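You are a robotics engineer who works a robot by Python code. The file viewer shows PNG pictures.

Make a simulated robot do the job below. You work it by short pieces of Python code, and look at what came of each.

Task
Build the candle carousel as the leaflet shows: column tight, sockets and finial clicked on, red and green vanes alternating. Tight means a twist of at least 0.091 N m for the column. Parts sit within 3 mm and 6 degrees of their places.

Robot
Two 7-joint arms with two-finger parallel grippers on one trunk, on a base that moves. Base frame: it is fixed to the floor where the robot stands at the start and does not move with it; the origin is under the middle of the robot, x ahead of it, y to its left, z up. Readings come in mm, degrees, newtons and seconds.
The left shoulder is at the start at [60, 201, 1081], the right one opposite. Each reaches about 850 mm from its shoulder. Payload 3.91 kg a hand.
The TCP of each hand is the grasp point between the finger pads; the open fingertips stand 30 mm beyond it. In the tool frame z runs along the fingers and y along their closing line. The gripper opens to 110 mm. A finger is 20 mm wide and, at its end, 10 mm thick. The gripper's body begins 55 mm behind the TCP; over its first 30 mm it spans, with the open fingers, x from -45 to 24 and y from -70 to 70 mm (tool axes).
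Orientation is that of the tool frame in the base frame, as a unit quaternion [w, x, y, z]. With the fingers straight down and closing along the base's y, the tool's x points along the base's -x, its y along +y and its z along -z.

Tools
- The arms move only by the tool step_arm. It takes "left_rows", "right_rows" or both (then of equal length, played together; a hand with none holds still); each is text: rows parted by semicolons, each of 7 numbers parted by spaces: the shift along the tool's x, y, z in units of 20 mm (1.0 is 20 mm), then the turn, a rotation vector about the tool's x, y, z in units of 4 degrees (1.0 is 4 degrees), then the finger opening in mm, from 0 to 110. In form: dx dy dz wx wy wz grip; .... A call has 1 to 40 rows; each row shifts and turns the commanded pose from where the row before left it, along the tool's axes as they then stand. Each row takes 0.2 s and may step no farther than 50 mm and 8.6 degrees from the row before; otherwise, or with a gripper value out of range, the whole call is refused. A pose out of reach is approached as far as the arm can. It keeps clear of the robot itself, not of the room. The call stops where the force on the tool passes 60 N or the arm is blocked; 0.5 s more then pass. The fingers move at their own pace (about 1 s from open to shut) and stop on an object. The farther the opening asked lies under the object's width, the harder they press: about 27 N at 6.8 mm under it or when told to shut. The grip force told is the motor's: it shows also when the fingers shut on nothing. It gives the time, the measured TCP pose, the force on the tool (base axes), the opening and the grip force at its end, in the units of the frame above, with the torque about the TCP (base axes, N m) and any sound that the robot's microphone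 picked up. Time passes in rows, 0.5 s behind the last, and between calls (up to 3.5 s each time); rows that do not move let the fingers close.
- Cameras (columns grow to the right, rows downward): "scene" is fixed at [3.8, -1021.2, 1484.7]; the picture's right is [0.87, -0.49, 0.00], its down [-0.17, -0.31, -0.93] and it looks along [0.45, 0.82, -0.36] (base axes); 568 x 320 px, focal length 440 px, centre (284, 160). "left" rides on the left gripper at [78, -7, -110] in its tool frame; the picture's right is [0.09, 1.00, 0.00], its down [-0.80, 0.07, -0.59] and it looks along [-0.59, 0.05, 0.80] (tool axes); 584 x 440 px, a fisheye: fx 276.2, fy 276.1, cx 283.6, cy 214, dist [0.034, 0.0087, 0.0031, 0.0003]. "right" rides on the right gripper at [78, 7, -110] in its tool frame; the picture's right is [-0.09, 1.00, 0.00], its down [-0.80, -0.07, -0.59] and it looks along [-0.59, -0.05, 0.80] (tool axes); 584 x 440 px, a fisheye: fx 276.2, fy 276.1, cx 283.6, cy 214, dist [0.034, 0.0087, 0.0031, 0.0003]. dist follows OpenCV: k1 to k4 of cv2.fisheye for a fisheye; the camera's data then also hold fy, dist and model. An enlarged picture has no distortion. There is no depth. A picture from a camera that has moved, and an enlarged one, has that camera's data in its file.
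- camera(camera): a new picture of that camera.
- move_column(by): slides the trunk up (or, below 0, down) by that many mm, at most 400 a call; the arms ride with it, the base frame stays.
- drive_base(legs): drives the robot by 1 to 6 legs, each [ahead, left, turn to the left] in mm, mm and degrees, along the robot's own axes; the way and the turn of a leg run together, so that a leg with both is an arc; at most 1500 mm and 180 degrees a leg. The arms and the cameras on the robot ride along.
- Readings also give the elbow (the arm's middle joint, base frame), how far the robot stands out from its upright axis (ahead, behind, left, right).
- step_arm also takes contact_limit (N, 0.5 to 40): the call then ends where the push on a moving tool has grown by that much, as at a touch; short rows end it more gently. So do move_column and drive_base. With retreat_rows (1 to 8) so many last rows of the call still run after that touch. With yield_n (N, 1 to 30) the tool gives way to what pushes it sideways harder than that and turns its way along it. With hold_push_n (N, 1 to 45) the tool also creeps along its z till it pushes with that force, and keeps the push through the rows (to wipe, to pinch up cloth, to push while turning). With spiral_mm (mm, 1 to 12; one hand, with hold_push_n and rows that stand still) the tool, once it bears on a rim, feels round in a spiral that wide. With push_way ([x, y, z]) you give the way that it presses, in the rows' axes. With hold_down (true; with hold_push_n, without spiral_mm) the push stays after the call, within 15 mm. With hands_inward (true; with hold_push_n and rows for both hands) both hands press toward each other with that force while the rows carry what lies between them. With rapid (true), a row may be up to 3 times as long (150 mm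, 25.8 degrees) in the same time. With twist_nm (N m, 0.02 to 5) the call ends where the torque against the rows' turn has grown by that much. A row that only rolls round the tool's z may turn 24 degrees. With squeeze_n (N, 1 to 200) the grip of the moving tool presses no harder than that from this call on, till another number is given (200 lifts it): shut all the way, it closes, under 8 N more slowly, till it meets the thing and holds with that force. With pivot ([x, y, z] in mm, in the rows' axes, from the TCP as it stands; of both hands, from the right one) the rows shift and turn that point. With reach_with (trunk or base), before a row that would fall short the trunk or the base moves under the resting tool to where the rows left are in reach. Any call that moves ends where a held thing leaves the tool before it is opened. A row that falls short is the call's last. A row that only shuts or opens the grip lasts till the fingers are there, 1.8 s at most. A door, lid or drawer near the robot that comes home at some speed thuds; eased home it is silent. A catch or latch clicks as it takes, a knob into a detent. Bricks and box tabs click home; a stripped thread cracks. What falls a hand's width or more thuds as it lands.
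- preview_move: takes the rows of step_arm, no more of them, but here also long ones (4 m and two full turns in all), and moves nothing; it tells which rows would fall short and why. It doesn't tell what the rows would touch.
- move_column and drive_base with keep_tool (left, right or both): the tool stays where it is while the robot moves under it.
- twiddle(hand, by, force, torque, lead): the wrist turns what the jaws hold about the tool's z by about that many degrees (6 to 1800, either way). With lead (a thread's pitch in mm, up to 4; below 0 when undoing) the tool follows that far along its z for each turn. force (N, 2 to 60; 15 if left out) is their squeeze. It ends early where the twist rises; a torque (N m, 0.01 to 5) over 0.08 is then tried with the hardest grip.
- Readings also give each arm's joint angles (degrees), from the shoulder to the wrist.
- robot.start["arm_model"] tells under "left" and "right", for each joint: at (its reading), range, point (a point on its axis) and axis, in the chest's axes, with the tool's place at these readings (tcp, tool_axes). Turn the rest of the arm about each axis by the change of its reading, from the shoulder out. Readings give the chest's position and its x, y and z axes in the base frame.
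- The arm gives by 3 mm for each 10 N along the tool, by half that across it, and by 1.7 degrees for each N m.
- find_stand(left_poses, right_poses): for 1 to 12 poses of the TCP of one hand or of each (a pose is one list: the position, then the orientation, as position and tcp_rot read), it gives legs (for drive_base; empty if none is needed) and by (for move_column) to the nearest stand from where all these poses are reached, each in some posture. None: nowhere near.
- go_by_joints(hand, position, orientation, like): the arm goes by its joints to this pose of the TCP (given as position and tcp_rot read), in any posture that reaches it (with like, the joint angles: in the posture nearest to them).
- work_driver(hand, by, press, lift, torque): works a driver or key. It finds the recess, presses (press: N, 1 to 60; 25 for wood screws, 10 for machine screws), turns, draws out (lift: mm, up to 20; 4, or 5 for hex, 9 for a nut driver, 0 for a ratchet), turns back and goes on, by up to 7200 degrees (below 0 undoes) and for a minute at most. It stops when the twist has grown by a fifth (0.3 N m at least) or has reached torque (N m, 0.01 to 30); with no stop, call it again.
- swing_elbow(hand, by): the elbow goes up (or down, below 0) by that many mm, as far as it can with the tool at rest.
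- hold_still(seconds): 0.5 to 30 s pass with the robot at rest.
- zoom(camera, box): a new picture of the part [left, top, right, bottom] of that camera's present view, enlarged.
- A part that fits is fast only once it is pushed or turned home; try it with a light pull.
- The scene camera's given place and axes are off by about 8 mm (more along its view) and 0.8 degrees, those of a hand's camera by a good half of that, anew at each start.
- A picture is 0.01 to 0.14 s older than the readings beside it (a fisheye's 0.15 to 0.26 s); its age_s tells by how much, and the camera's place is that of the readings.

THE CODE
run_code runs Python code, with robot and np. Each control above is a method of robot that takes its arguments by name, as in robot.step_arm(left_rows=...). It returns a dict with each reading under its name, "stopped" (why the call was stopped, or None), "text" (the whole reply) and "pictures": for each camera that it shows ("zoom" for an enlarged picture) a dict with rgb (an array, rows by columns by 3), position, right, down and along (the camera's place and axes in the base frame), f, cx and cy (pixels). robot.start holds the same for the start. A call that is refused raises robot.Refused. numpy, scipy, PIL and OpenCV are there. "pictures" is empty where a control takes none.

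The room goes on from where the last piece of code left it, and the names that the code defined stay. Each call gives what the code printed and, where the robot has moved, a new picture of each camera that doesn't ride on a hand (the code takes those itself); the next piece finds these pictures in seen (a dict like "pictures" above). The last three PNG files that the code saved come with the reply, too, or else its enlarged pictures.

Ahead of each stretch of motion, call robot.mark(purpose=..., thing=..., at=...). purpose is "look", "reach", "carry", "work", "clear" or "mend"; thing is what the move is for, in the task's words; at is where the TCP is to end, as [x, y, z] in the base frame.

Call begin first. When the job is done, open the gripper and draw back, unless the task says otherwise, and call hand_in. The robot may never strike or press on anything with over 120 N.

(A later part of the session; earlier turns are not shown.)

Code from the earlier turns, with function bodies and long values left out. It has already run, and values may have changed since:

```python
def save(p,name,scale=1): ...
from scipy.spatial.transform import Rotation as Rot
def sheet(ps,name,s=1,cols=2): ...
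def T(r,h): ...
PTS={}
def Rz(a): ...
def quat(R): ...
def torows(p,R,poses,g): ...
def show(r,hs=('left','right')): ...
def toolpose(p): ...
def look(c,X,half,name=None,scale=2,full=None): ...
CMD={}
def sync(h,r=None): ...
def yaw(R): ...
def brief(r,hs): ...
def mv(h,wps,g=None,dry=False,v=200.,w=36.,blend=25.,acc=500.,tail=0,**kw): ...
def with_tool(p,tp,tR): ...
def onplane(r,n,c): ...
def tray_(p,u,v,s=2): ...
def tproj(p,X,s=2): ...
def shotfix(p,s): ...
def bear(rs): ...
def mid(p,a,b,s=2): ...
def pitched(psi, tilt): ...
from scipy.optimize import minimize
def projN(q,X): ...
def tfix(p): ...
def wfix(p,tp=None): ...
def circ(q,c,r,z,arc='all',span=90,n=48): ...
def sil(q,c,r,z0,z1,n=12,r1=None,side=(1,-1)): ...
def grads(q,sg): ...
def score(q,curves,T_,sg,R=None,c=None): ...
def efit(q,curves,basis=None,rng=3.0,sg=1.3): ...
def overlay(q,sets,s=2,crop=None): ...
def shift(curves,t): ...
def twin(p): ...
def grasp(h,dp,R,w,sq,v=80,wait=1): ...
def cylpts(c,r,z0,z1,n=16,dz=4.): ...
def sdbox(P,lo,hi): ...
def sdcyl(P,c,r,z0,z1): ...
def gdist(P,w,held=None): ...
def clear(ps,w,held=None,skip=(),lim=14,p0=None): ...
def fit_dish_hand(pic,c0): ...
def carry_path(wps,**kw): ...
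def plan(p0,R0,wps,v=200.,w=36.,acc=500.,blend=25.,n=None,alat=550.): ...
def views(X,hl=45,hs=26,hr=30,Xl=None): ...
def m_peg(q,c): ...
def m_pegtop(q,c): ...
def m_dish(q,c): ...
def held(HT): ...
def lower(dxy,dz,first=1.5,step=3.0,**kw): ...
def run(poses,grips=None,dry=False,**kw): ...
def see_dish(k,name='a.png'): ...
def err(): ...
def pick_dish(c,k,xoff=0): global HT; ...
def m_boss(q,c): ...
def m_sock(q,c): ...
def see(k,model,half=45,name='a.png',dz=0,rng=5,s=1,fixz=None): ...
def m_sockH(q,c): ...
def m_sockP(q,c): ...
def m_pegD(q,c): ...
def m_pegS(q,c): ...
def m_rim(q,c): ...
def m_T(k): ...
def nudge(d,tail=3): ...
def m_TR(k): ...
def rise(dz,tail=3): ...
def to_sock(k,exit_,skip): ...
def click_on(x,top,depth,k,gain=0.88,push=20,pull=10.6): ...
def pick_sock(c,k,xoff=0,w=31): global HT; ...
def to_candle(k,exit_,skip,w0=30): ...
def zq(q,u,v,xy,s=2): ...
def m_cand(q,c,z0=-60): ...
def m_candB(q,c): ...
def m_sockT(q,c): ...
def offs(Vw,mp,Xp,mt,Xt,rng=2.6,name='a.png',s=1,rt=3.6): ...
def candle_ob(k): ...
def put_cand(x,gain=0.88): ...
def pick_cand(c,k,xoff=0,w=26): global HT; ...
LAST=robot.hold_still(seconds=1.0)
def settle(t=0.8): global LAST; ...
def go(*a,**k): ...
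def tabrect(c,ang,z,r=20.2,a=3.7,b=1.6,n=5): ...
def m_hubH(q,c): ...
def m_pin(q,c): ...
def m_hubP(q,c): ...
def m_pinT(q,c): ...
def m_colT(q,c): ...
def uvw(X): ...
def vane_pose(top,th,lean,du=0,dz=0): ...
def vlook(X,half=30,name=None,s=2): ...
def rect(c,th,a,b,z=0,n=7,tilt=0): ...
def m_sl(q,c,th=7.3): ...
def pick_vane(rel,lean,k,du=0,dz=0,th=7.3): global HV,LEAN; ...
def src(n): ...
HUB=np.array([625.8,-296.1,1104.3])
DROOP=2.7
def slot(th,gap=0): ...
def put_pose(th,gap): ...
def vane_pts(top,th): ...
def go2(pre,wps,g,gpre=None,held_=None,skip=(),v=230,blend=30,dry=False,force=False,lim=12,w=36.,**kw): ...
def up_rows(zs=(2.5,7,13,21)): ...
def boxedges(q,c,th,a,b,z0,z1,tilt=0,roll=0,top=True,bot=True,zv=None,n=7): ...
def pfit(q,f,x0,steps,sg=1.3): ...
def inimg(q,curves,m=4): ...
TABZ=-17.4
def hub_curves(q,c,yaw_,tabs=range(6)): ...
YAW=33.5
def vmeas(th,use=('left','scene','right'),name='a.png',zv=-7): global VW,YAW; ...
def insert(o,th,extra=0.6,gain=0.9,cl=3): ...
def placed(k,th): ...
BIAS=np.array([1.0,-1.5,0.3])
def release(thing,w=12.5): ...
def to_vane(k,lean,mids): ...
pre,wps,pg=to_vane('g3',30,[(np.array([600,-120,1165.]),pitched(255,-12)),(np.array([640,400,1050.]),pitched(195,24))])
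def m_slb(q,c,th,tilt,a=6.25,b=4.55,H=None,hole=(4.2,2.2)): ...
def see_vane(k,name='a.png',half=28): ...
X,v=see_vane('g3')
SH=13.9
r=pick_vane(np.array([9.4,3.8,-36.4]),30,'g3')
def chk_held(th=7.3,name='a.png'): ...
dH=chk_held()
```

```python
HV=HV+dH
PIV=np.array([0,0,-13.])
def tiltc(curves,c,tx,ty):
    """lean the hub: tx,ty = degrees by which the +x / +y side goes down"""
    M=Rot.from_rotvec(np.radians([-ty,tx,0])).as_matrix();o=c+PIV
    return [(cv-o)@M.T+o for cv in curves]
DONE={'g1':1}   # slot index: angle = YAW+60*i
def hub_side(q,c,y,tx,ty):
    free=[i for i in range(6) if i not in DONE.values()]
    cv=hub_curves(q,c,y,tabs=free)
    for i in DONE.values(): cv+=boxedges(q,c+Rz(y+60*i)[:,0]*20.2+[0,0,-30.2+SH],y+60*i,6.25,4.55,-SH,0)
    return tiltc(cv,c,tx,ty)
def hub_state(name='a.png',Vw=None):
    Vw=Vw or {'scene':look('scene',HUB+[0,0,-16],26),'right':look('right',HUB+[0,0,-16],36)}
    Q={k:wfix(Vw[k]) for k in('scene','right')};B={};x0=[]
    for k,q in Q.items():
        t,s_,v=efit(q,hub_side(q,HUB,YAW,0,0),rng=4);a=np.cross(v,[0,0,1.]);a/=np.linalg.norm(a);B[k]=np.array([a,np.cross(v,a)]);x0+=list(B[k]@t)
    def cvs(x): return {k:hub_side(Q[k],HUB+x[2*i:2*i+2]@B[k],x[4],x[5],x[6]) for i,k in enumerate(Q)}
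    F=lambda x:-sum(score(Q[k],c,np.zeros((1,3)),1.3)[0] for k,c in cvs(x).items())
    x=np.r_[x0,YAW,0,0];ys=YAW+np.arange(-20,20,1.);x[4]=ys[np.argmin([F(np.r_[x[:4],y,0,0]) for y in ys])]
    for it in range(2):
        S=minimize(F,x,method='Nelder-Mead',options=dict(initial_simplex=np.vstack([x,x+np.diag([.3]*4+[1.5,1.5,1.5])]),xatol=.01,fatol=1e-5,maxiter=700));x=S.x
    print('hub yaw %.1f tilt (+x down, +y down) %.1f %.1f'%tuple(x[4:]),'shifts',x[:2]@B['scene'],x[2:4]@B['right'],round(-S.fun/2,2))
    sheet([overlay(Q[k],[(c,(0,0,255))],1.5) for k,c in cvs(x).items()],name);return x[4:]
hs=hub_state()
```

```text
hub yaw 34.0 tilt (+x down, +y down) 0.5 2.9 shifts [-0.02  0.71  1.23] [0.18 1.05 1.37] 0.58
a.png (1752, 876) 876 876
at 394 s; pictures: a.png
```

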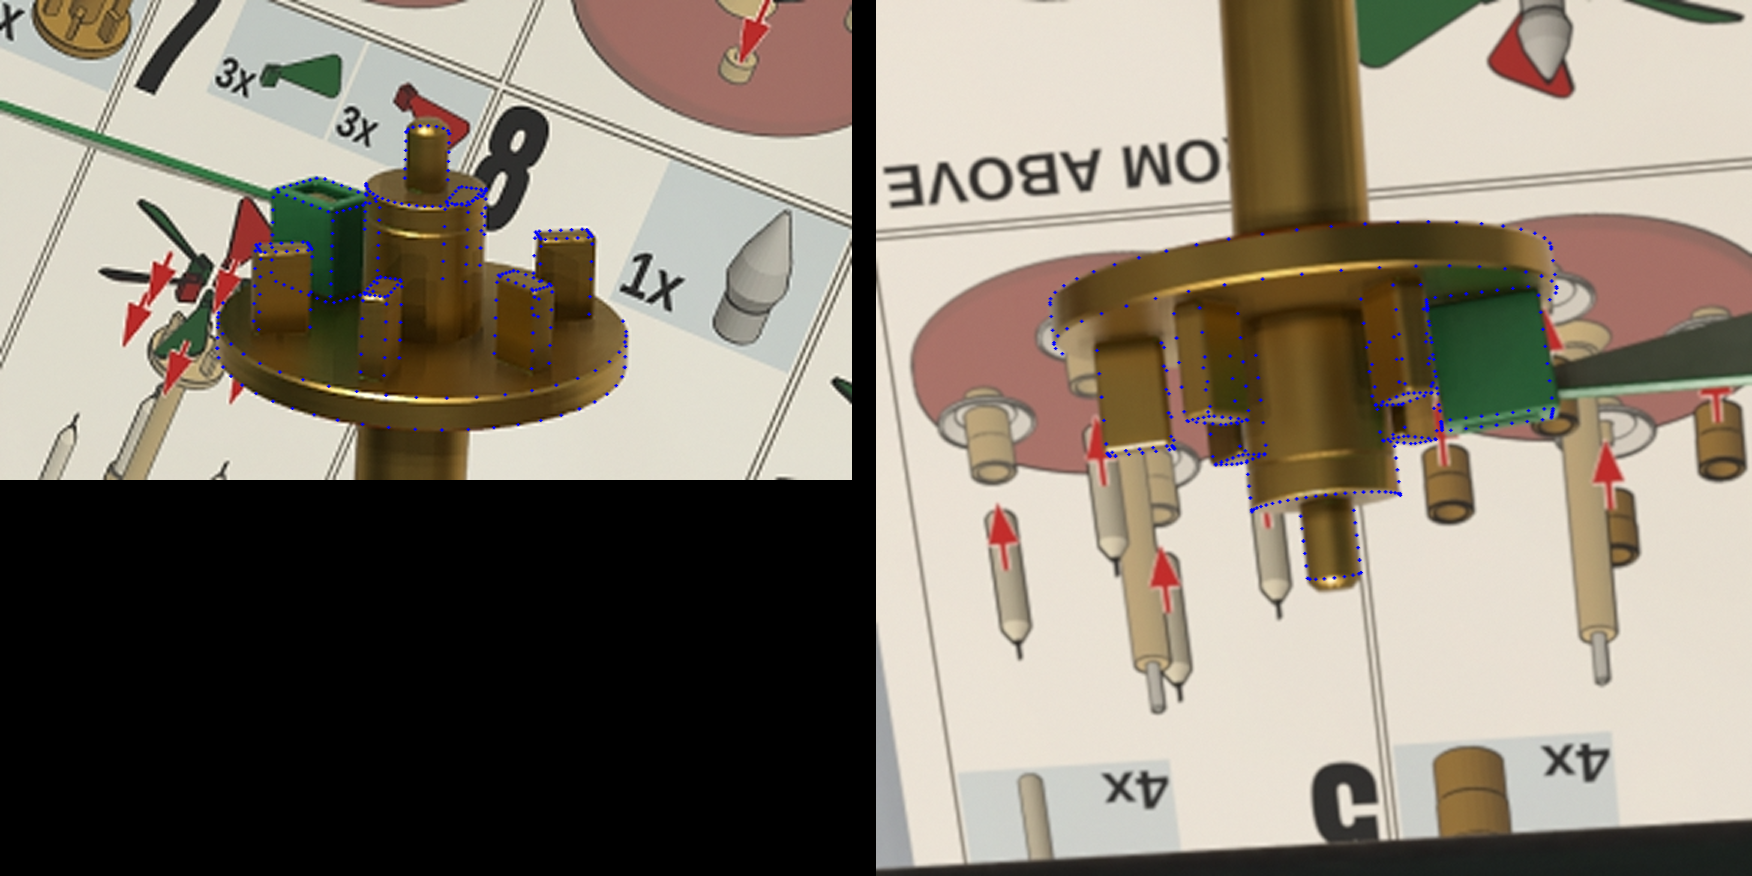

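```python
YAW=33.8;TILT=hs[1:].copy()
def slot(th,gap=0):
    c=tiltc([np.array([HUB+Rz(th)[:,0]*20.2+[0,0,TABZ]])],HUB,*TILT)[0][0];return c+[0,0,gap+SH]
def hub_any(q,c,y,tl):
    if q['cam']!='left': return hub_side(q,c,y,*tl)
    free=[i for i in range(6) if i not in DONE.values()]
    if LEAN<0:
        cv=hub_curves(q,c,y,tabs=free)
        for i in DONE.values(): cv+=m_sl(q,c+Rz(y+60*i)[:,0]*20.2+[0,0,-30.2+SH],y+60*i)
        return inimg(q,tiltc(cv,c,*tl))
    q2=dict(q);q2['cam']='x';return inimg(q,hub_side(q2,c,y,*tl)+tiltc([circ(q,c,8.4,-9.1,'far',80)],c,*tl))
def vmeas(th,use=('left','scene','right'),name='a.png',zv=-7,wg={'left':1.3,'scene':1.,'right':1.}):
    global VW
    X=held(HV);VW=Vw=views(HUB+Rz(th)[:,0]*10+[0,0,-14],hl=62,hs=28,hr=40,Xl=HUB+Rz(th)[:,0]*5+[0,0,-14]);ims=[];A=[];b=[];S=Rz(th)
    for k in ('left','scene','right'):
        q=wfix(Vw[k])
        if k not in use: ims.append({'rgb':Vw[k]['rgb']});continue
        t,s_,v=efit(q,hub_any(q,HUB,YAW,TILT),rng=4);c=HUB+t;y=YAW
        if k=='left':
            x,s_=pfit(q,lambda x:hub_any(q,HUB+x[:3],x[3],TILT),[*t,YAW],[.4,.4,1.5,1.5]);y=x[3]
            c=HUB+x[:3];v=(c+[0,0,-20]-q['position']);v/=np.linalg.norm(v);print('left hub',x,round(s_,2))
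            a_,R_=toolpose(Vw[k]);X0=a_+R_@HV
            f=(lambda c_:m_sl(q,c_,th)) if LEAN<0 else (lambda c_:m_slb(q,c_,th,0))
            t2,s2,v=efit(q,f(X0),rng=1.2)
        else:
            X0=X+t;f=lambda c_: boxedges(q,c_,th,6.25,4.55,-SH,0,top=False,zv=(-SH,zv))
            t2,s2,v=efit(q,f(X0),rng=3);print(k,'hub',t,round(s_,2))
        d=S.T@(X0+t2-c);vv=S.T@v;a=np.cross(vv,[0,0,1.]);a/=np.linalg.norm(a);bb=np.cross(vv,a)
        print('   sleeve',t2,round(s2,2),'rel',d,'view',vv)
        A+=[a*wg[k],bb*wg[k]*(1 if (k=='left' and LEAN<0) else .5)];b+=[d@A[-2],d@A[-1]]
        ims.append(overlay(q,[(inimg(q,hub_any(q,c,y,TILT)),(0,0,255)),(f(X0+t2),(255,0,0))],1))
    A=np.array(A);b=np.array(b);d=np.linalg.lstsq(A,b,rcond=None)[0]
    dy=(YAW-th+30)%60-30;o=d-S.T@(slot(th+dy,0)-HUB);print('offset radial, lateral, gap',o,'tab yaw - th %.1f'%dy,'res',A@d-b)
    sheet(ims,name);return o
def carry_vane(th,mids,thing,gap=3.0,dry=False,appr=(0,70,40),w=36.):
    p,R=CMD['left'];pt,Rt=put_pose(th,gap)
    wps=[(p+[0,0,55],R)]+mids+[(pt+appr,Rt),(pt+[0,0,22],Rt),(pt,Rt)]
    if not dry: robot.mark(purpose='carry',thing=thing,at=[float(a) for a in pt-[0,0,gap+13]])
    return go2(up_rows(),wps,0,dry=dry,lim=16,w=w)
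r=carry_vane(333.8,[(np.array([670,400,1080.]),pitched(180,31))],'green vane',appr=(0,90,45))
if r: o=vmeas(333.8)
```

```text
clearance (28 rows): {('rotor', 'tip'): (11.4, 26), ('rotor', 'finger'): (15.0, 26)}
t 400.8 stopped: None
left read [ 634.5 -300.8 1131.2] -cmd [-1.68  0.52  1.14] rot [0.21 0.24 0.23] F [0.1, -0.3, 0.1] Tq [0.04, 0.03, -0.02] w 8.3 gf 18.6 q [-44.8, 38.7, -26.5, 86.0, -30.4, 42.5, 52.7] el [400.3, 4.1, 1429.5]
>> left joints allow a turn about the tool's z of: [240.0, -180.0]
  cam-cmd [-2.    0.34  0.4 ] [0.27 0.09 0.06]
settled [634.6, -300.5, 1131.5] err [-1.74  0.77  1.07]
left hub [-0.01  1.53 -0.04 34.05] 0.46
   sleeve [ 0.16 -0.05  0.27] 0.56 rel [18.99 -1.64  0.78] view [ 0.85  0.05 -0.53]
scene hub [0.01 0.65 1.17] 0.57
   sleeve [0.06 0.12 0.31] 0.72 rel [18.27 -0.06  1.15] view [ 0.25  0.89 -0.38]
right hub [0.26 0.42 1.72] 0.56
   sleeve [ 0.16 -1.49  1.16] 0.65 rel [19.07 -1.45  2.  ] view [ 0.88  0.45 -0.12]
offset radial, lateral, gap [-2.44 -1.61  5.03] tab yaw - th 0.0 res [ 0.15 -0.17  0.05  0.03 -0.23  0.16]
a.png (1168, 1168) 584 584
at 402 s; pictures: scene, a.png
```

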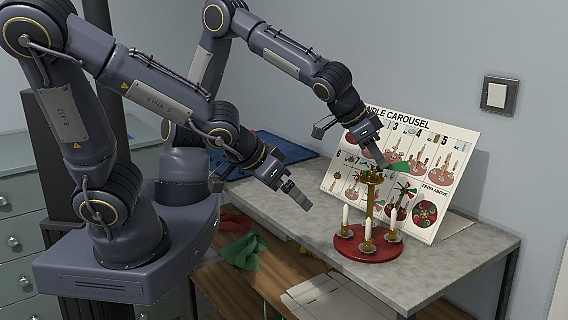

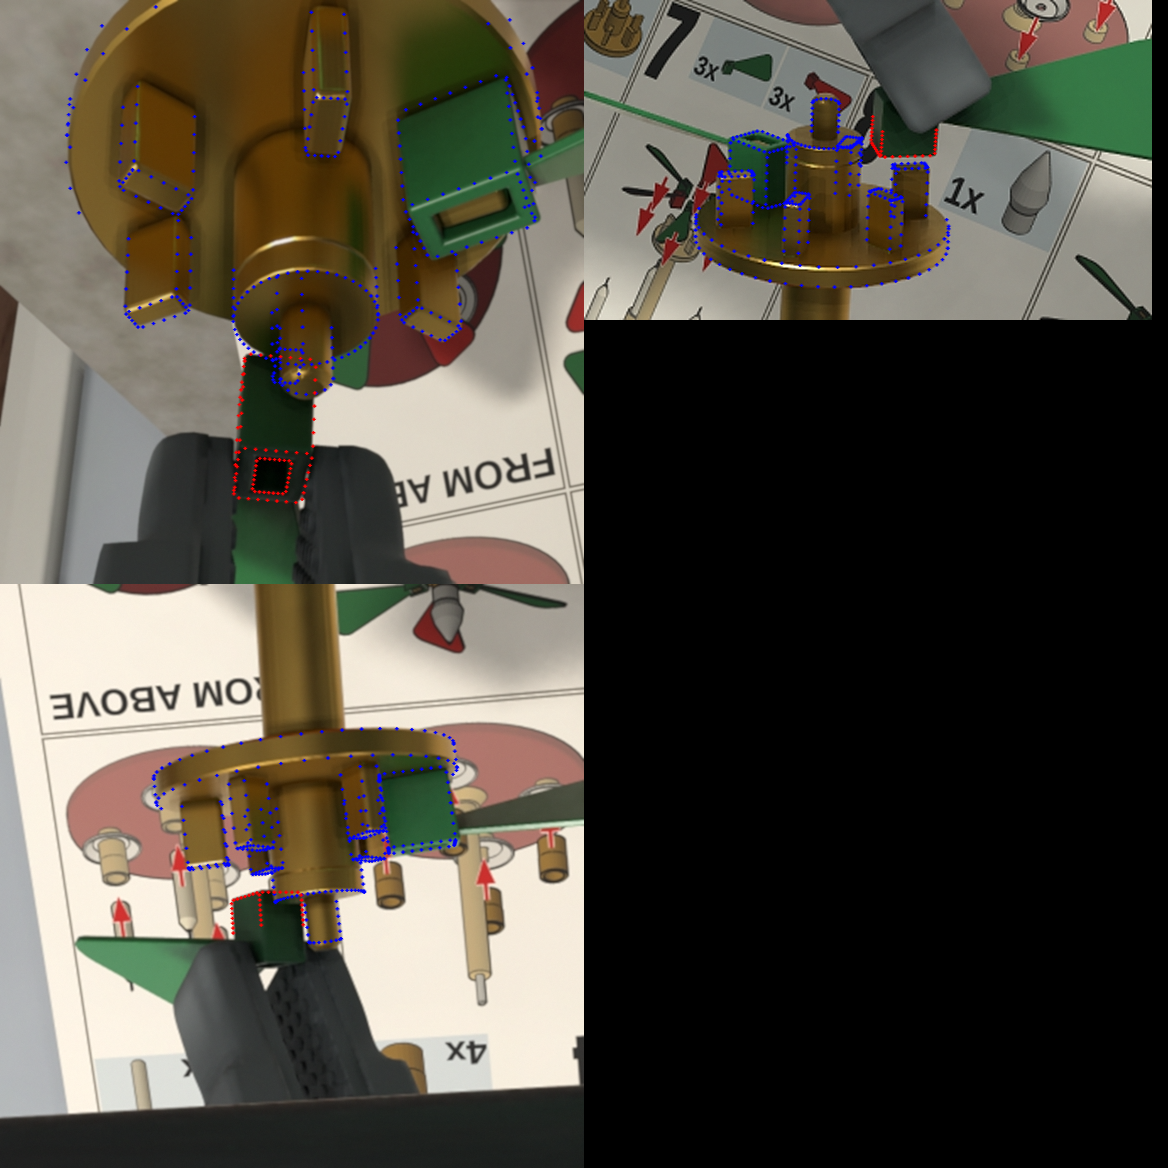

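```python
def approach(o,th,to=2.0,gain=0.92):
    d=-Rz(th)@[o[0],o[1],0]*gain;dz=max(0.3,o[2]-to)
    p,R=CMD['left'];r=run({'left':[(p+d*.7-[0,0,dz*.5],R),(p+d-[0,0,dz],R)]});settle(0.7)
approach(o,333.8);o=vmeas(333.8)
```

```text
t 402.4 stopped: None
left read [ 638.5 -301.8 1127.6] -cmd [-0.34 -0.82  0.56] rot [0.21 0.24 0.23] F [0.0, 0.3, -0.4] Tq [-0.02, 0.0, 0.01] w 8.3 gf 18.3 q [-44.3, 38.9, -26.4, 85.9, -30.3, 42.1, 52.4] el [401.7, 1.4, 1428.7]
>> left joints allow a turn about the tool's z of: [240.0, -180.0]
  cam-cmd [-1.69 -0.1   0.18] [0.31 0.14 0.09]
left hub [-0.33  1.27 -1.04 32.89] 0.48
   sleeve [ 0.11 -0.22  0.3 ] 0.55 rel [21.8  -0.67 -1.72] view [ 0.85  0.05 -0.53]
scene hub [0.   0.64 1.14] 0.56
   sleeve [-0.14  0.86  1.31] 0.66 rel [21.02  1.22 -1.57] view [ 0.25  0.89 -0.38]
right hub [0.25 0.38 1.69] 0.56
   sleeve [ 0.24 -0.75  1.78] 0.6 rel [22.08 -0.06 -1.11] view [ 0.88  0.45 -0.13]
offset radial, lateral, gap [ 0.22 -0.57  2.36] tab yaw - th 0.0 res [ 0.04 -0.03  0.02  0.06 -0.07 -0.02]
a.png (1168, 1168) 584 584
at 403 s; pictures: scene, a.png
```

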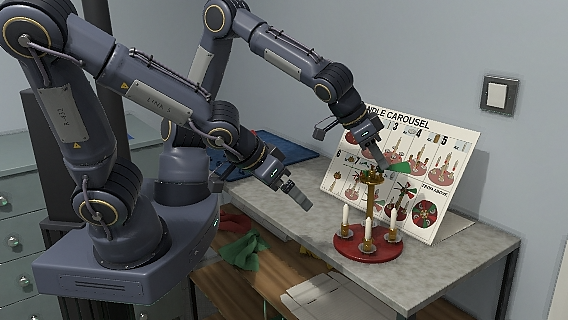

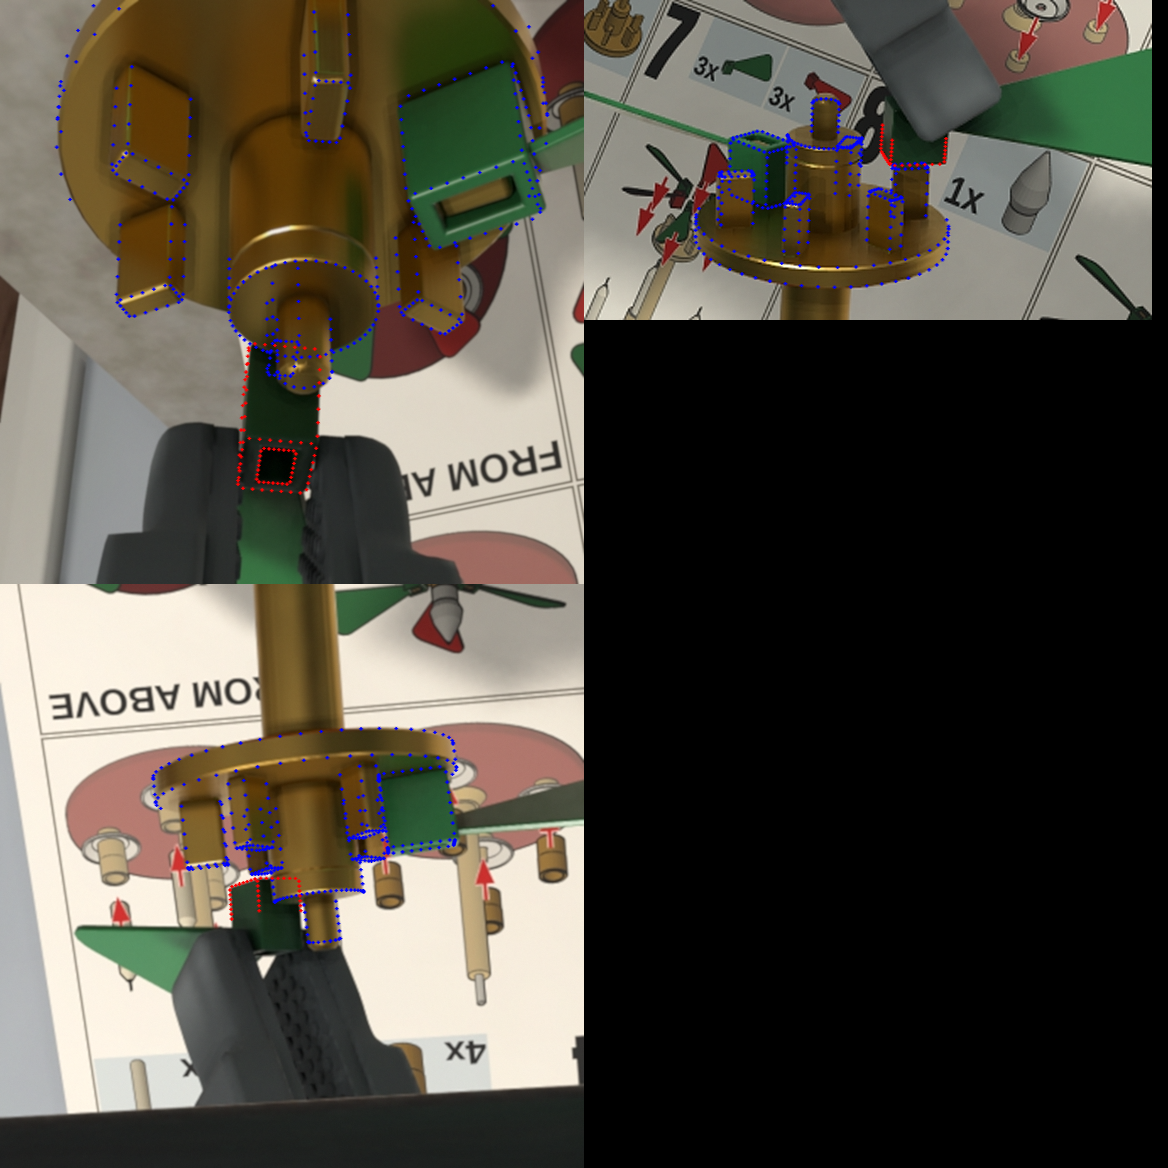

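```python
r=insert(o,333.8,extra=1.3)
sheet(list(views(HUB+Rz(333.8)[:,0]*10+[0,0,-14],hl=62,hs=28,hr=40).values()),'a.png')
```

```text
t 405.0 stopped: None
left read [ 637.5 -301.2 1111.9] -cmd [-1.39 -0.77  1.33] rot [0.1  0.27 0.2 ] F [-0.6, 1.3, 2.8] Tq [0.0, 0.03, 0.0] w 8.3 gf 18.2 q [-44.0, 40.1, -26.9, 87.4, -30.7, 39.4, 53.5] el [401.0, -6.5, 1428.1]
>> left joints allow a turn about the tool's z of: [240.0, -180.0]
  cam-cmd [-0.36  1.    1.24] [0.24 0.13 0.05]
sank 16.46348705475134 of 16.46348705475143 mean F [-1.32, 0.58, 2.7] [-0.9, 1.0, 1.6]
a.png (1168, 1168) 584 584
at 405 s; pictures: scene, a.png
```

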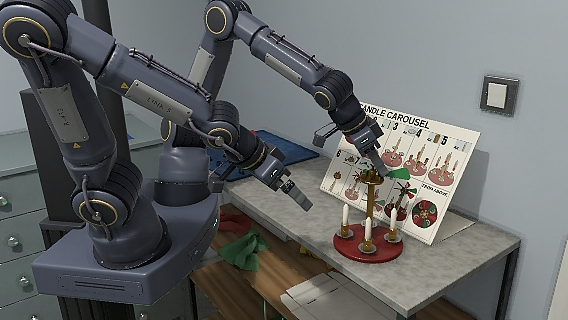

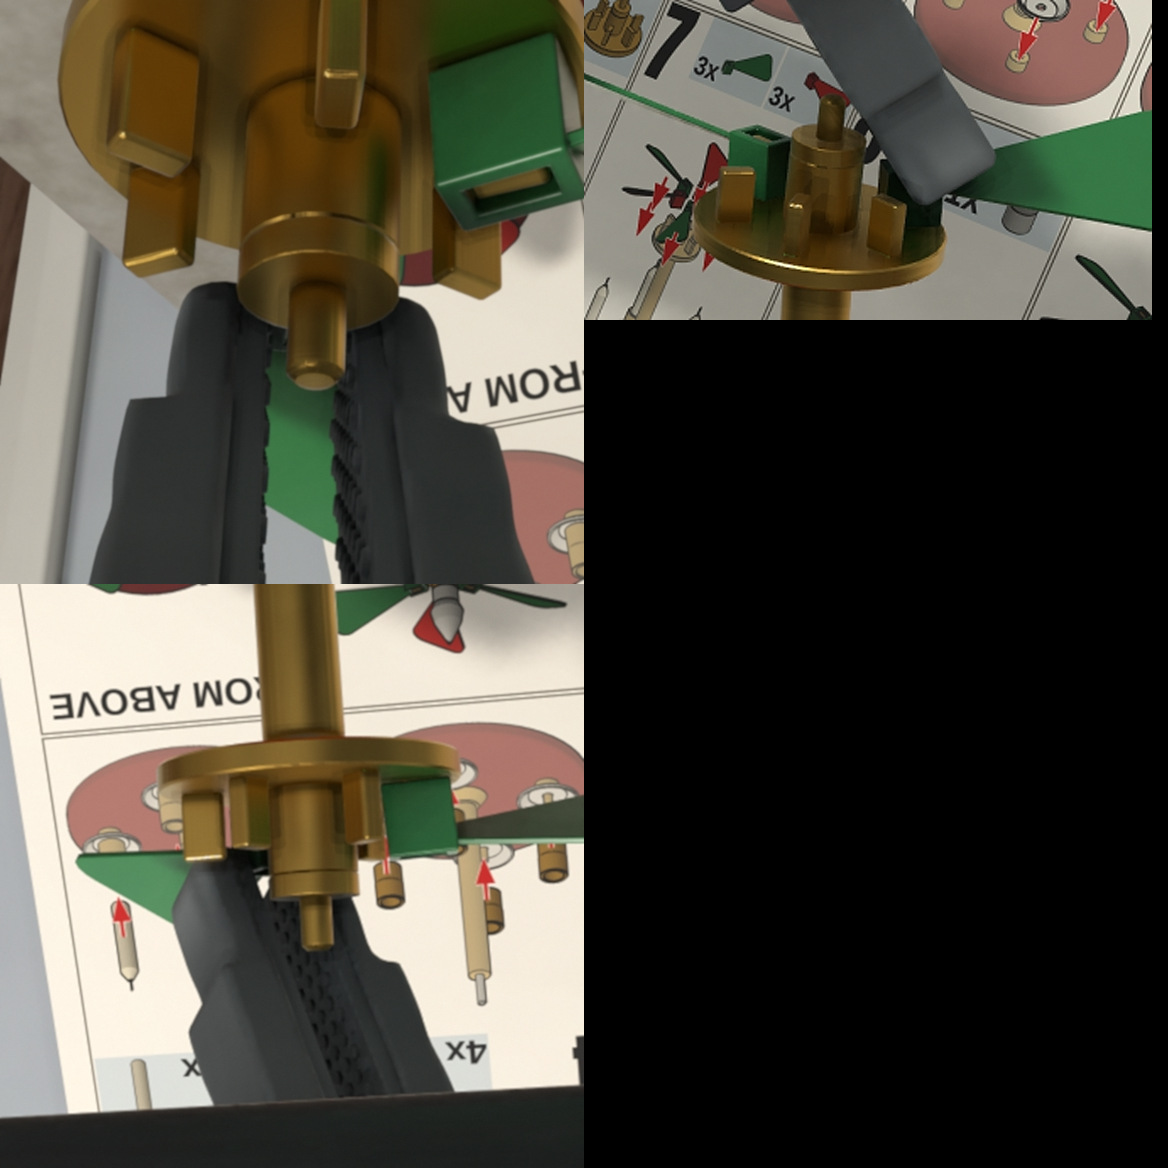

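```python
BIAS=np.array([0.8,2.0,0.2]);E0=np.array([-1.2,0.3,3.5])
def to_vane(k,lean,mids):
    p,R=CMD['left'];pg,Rg=vane_pose(PTS[k]+BIAS,7.3,lean);pg=pg+[0,0,9]-E0
    return up_rows((3,8,16)),[(p+[0,0,50],R)]+mids+[(pg+[0,0,30],Rg),(pg,Rg)],pg
def next_vane(prev,th,idx,k,lean,mids,thing_prev,thing,dry=False,w=36.):
    pre,wps,pg=to_vane(k,lean,mids)
    kw=dict(gpre=[12.5]*3,skip=('rotor','column','v_'+prev),w=w);g=lambda a:12.5 if a[0][1]<-200 else 18
    if dry: return go2(pre,wps,g,dry=True,**kw)
    r=release(thing_prev);placed(prev,th);DONE[prev]=idx
    if r['left_grip_width']>11.5:
        robot.mark(purpose='reach',thing=thing,at=[float(a) for a in pg-[0,0,9]])
        return go2(pre,wps,g,**kw)
r=next_vane('g3',333.8,5,'r3',30,[(np.array([640,-150,1165.]),pitched(160,32)),(np.array([665,460,1050.]),pitched(184,30))],'green vane','red vane')
if r: X,v=see_vane('r3');hs=hub_state('b.png')
```

```text
t 406.1 stopped: None
left read [ 639.  -300.7 1110.1] -cmd [ 0.11 -0.27 -0.47] rot [ 0.02 -0.23  0.08] F [0.2, 0.8, -0.2] Tq [-0.04, 0.02, 0.02] w 12.6 gf 0.1 q [-44.2, 40.3, -27.2, 87.6, -31.0, 38.9, 53.9] el [402.9, -9.1, 1427.8]
>> left joints allow a turn about the tool's z of: [240.0, -180.0]
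  cam-cmd [-0.19 -0.9  -0.68] [ 0.2  -0.1   0.01]
clearance (29 rows): {('r3', 'tip'): (3.1, 27)}
t 413.0 stopped: None
left read [676.8 616.7 956.9] -cmd [-1.95  1.12  3.04] rot [-0.06 -0.08  0.04] F [0.0, -0.6, 0.3] Tq [0.02, 0.0, 0.01] w 17.6 gf 0.0 q [-45.4, -69.8, -83.9, 68.3, -71.2, 56.4, -21.9] el [295.7, 470.0, 1163.4]
>> left joints allow a turn about the tool's z of: [150.0, -230.0]
  cam-cmd [0.29 1.23 2.89] [ 0.2  -0.11  0.09]
settled [677.1, 616.7, 957.2] err [-0.53  1.2   3.25]
-6 0.612 [-0.06  0.03  7.87  3.07] rel [  2.26  -2.11 -31.33] world [680.48 614.68 925.78]
-3 0.637 [-0.02  0.08  7.65  3.84] rel [  4.6   -1.72 -33.16] world [682.82 615.07 923.95]
0 0.624 [-0.01  0.    6.8   2.86] rel [  7.02  -1.28 -34.89] world [685.23 615.5  922.22]
3 0.591 [ 0.09 -0.01  6.78  2.47] rel [  9.41  -0.95 -36.68] world [687.63 615.84 920.44]
6 0.541 [0.17 0.19 6.32 4.88] rel [ 11.67  -0.61 -38.63] world [689.89 616.18 918.49]
at known height: rel [  6.15  -1.44 -34.23] world [684.36 615.34 922.88] view [ 0.79  0.15 -0.6 ]
a.png (1168, 1168)
hub yaw 34.8 tilt (+x down, +y down) 2.0 1.3 shifts [0.37 0.23 0.98] [0.32 0.68 2.11] 0.55
b.png (1752, 876) 876 876
at 414 s; pictures: scene, a.png, b.png
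```

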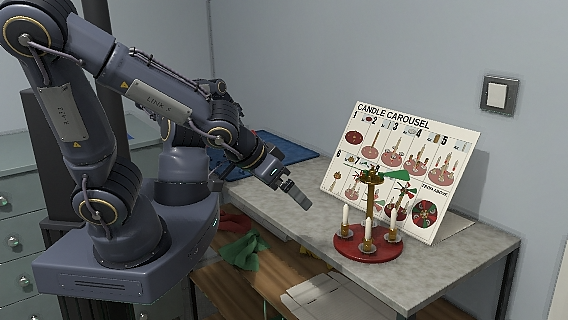

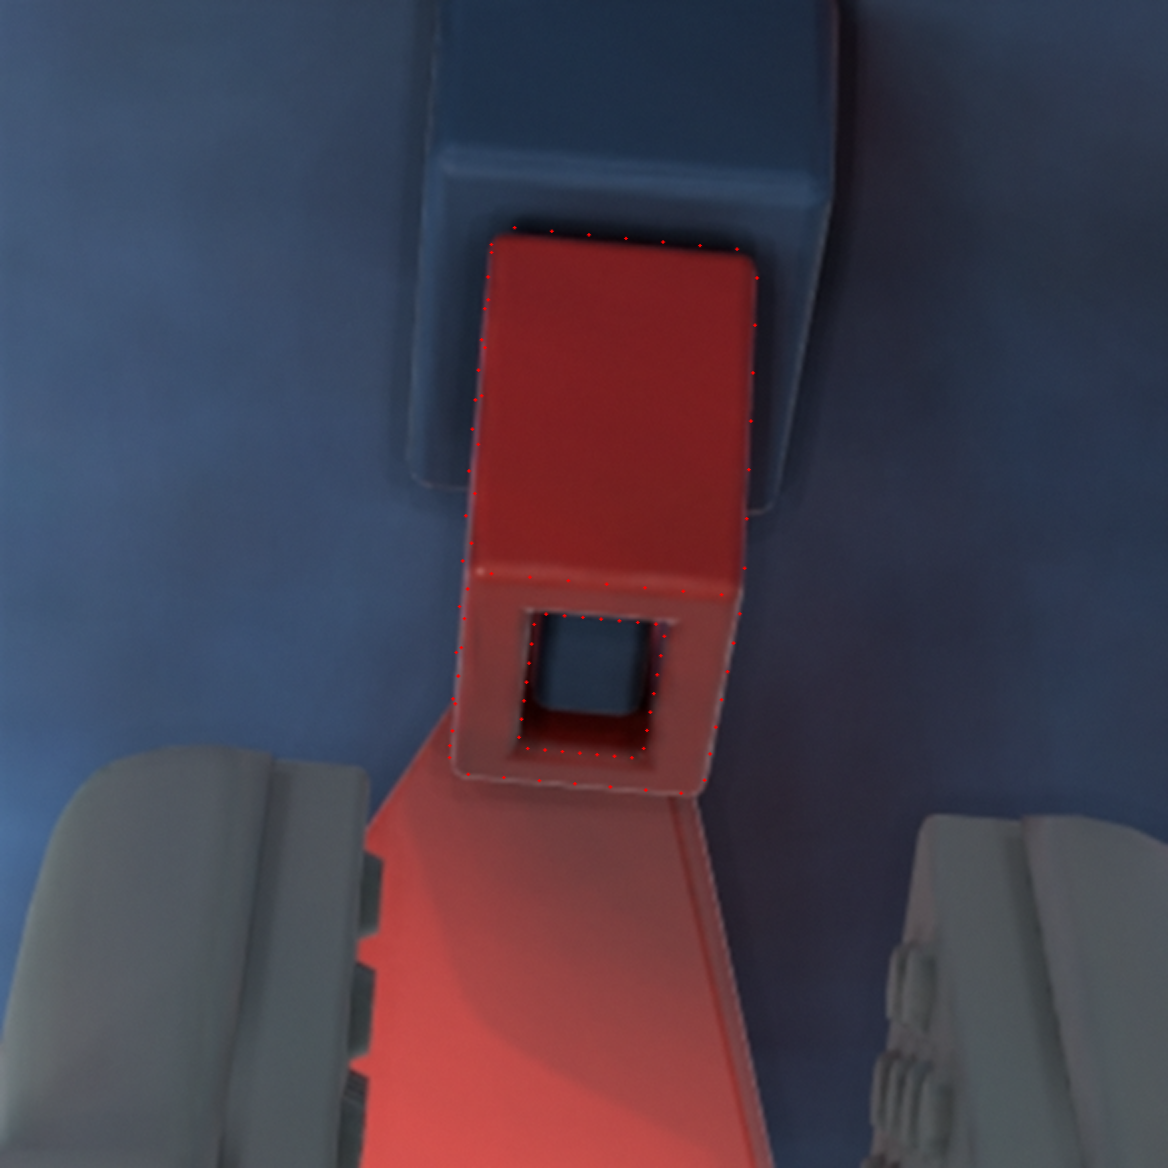

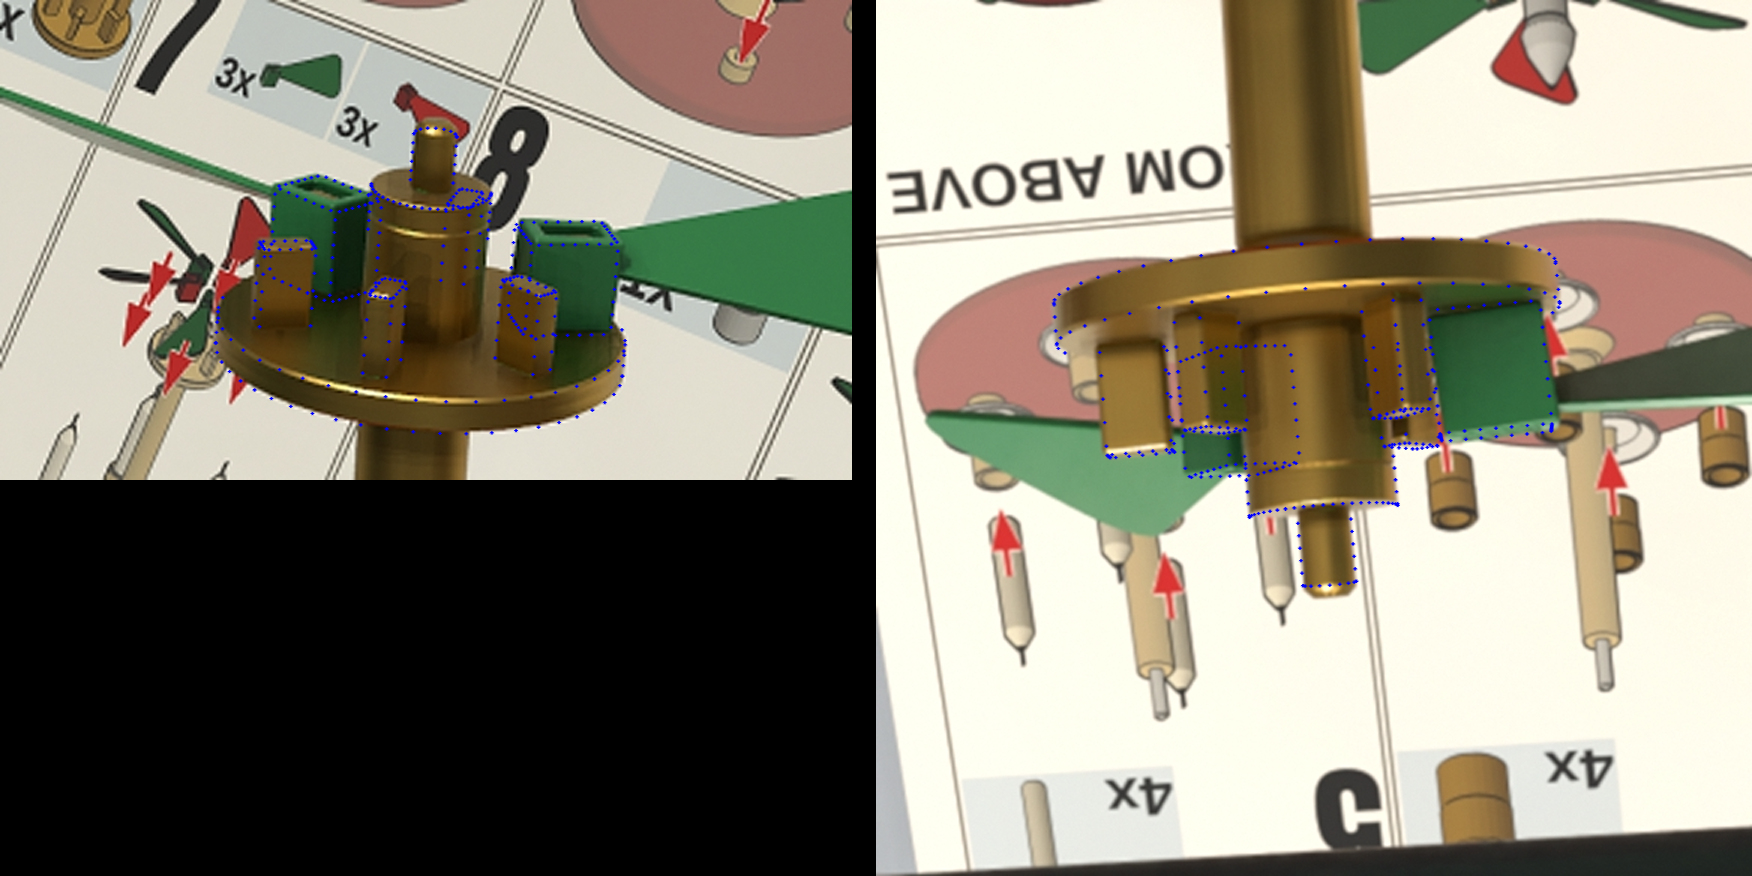

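```python
YAW=hs[0];TILT=hs[1:].copy()
r=pick_vane(np.array([5.8,-1.5,-34.0]),30,'r3');dH=chk_held()
HV=HV+dH
carry_vane(YAW+240,[(np.array([660,450,1080.]),pitched(175,31)),(np.array([630,0,1170.]),pitched(118,32))],'red vane',appr=(0,60,48),dry=True)
```

```text
move [-2.12 -2.52 -8.52]
t 416.0 stopped: None
left read [676.3 613.2 949.3] -cmd [-0.33  0.13  3.96] rot [ 0.16 -0.07  0.1 ] F [-0.7, 0.0, 1.2] Tq [-0.01, 0.04, -0.01] w 8.9 gf 18.4 q [-45.2, -70.3, -84.5, 69.2, -71.8, 55.4, -21.4] el [292.9, 468.6, 1159.3]
>> left joints allow a turn about the tool's z of: [150.0, -230.0]
  cam-cmd [-0.71  0.52  2.76] [0.1  0.03 0.03]
held shift [-0.26 -0.24 -0.44] tool [ 0.47 -0.21  0.24] 0.57
a.png (1168, 1168)
clearance (30 rows): {('rotor', 'tip'): (11.5, 28), ('v_g3', 'tip'): (11.6, 28), ('rotor', 'finger'): (14.8, 28)}
NOT MOVED {} 30
30 rows: every row is in reach
at 417 s; pictures: scene, a.png
```

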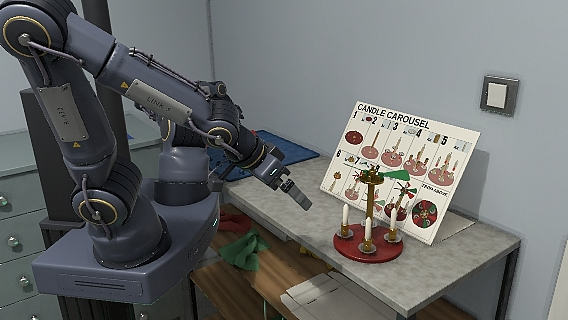

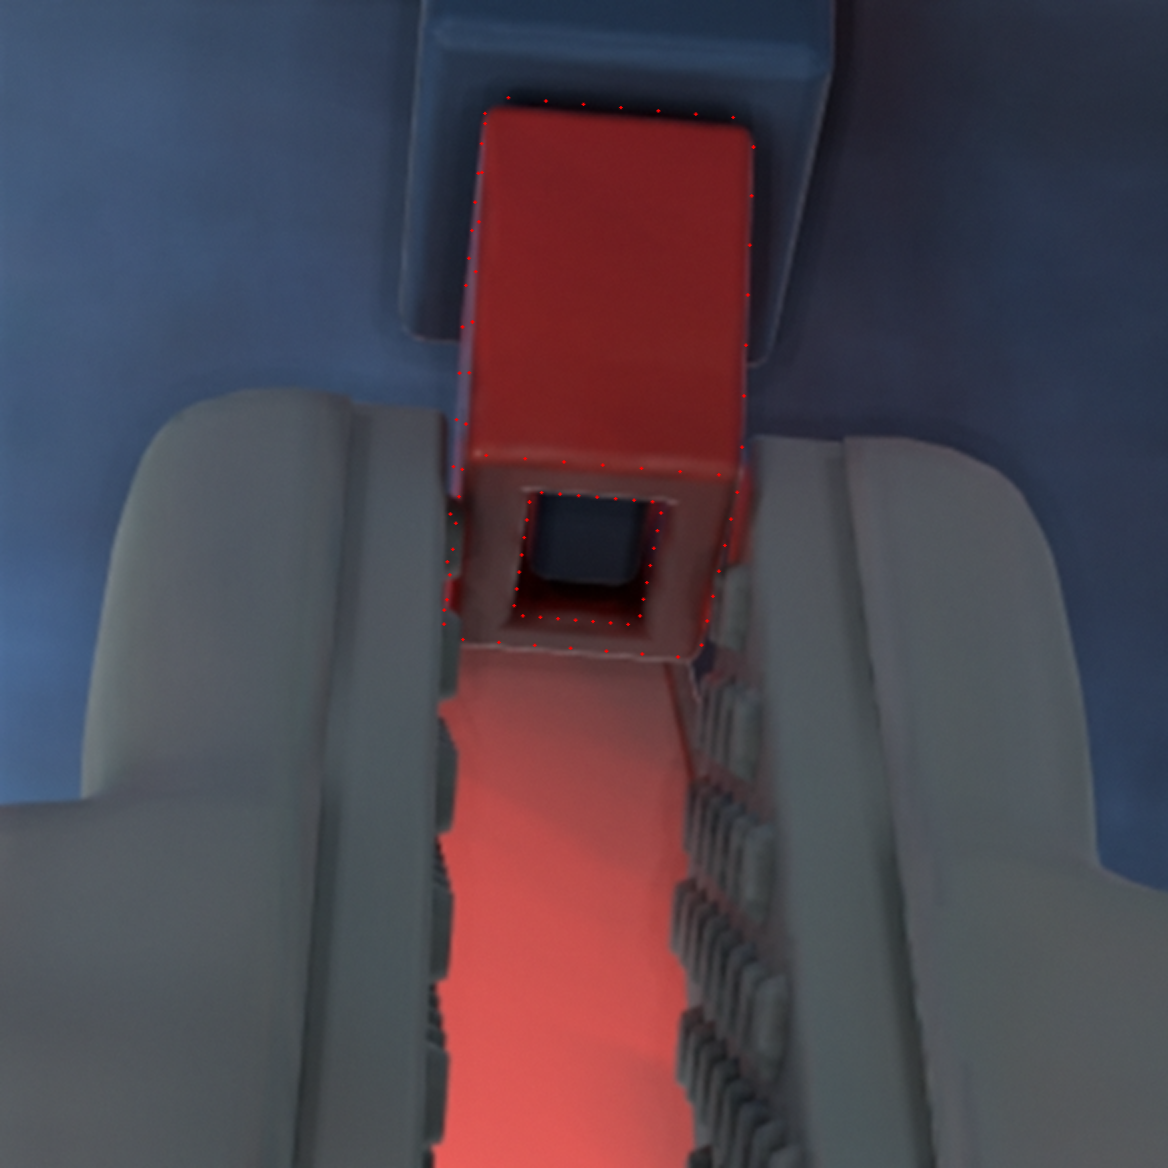

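```python
PRE=np.array([2.0,0.6,-1.2])
def put_pose(th,gap):
    R=pitched(th+180,LEAN+DROOP);return slot(th,gap)-R@HV+PRE,R
TH=YAW+240
r=carry_vane(TH,[(np.array([660,450,1080.]),pitched(175,31)),(np.array([630,0,1170.]),pitched(118,32))],'red vane',appr=(0,60,48))
if r: hs=hub_state('b.png');o=vmeas(TH)
```

```text
clearance (30 rows): {('rotor', 'tip'): (10.2, 28), ('v_g3', 'tip'): (10.0, 28), ('rotor', 'finger'): (13.3, 28)}
t 424.3 stopped: None
left read [ 629.  -308.3 1127.9] -cmd [ 0.2  -1.48 -0.63] rot [0.05 0.31 0.  ] F [0.4, -0.2, 0.0] Tq [-0.02, -0.01, 0.0] w 8.7 gf 18.6 q [-29.9, 34.6, -21.7, 85.1, 17.7, 41.0, -47.7] el [445.7, 32.8, 1427.0]
>> left joints allow a turn about the tool's z of: [170.0, -250.0]
  cam-cmd [ 0.05 -0.05 -1.49] [0.05 0.03 0.06]
settled [629.3, -307.8, 1128.1] err [ 0.43 -0.32 -0.85]
hub yaw 34.9 tilt (+x down, +y down) 2.5 1.5 shifts [0.44 0.37 1.33] [0.33 0.81 2.24] 0.51
b.png (1752, 876) 876 876
left hub [ 1.    1.74 -0.71 35.54] 0.51
   sleeve [ 0.08  0.04 -0.04] 0.55 rel [21.14  1.21 -1.91] view [ 0.85  0.05 -0.52]
scene hub [0.39 0.39 1.3 ] 0.48
   sleeve [-0.05  0.19  0.26] 0.49 rel [19.99  2.25 -1.9 ] view [-0.63  0.67 -0.39]
right hub [0.36 0.83 2.43] 0.55
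   sleeve [ 0.08 -0.63  0.63] 0.76 rel [20.81  2.31 -1.53] view [ 0.09  0.99 -0.13]
offset radial, lateral, gap [0.48 1.4  1.6 ] tab yaw - th 0.0 res [-0.08 -0.1  -0.12  0.06  0.05  0.06]
a.png (1168, 1168) 584 584
at 425 s; pictures: scene, b.png, a.png
```

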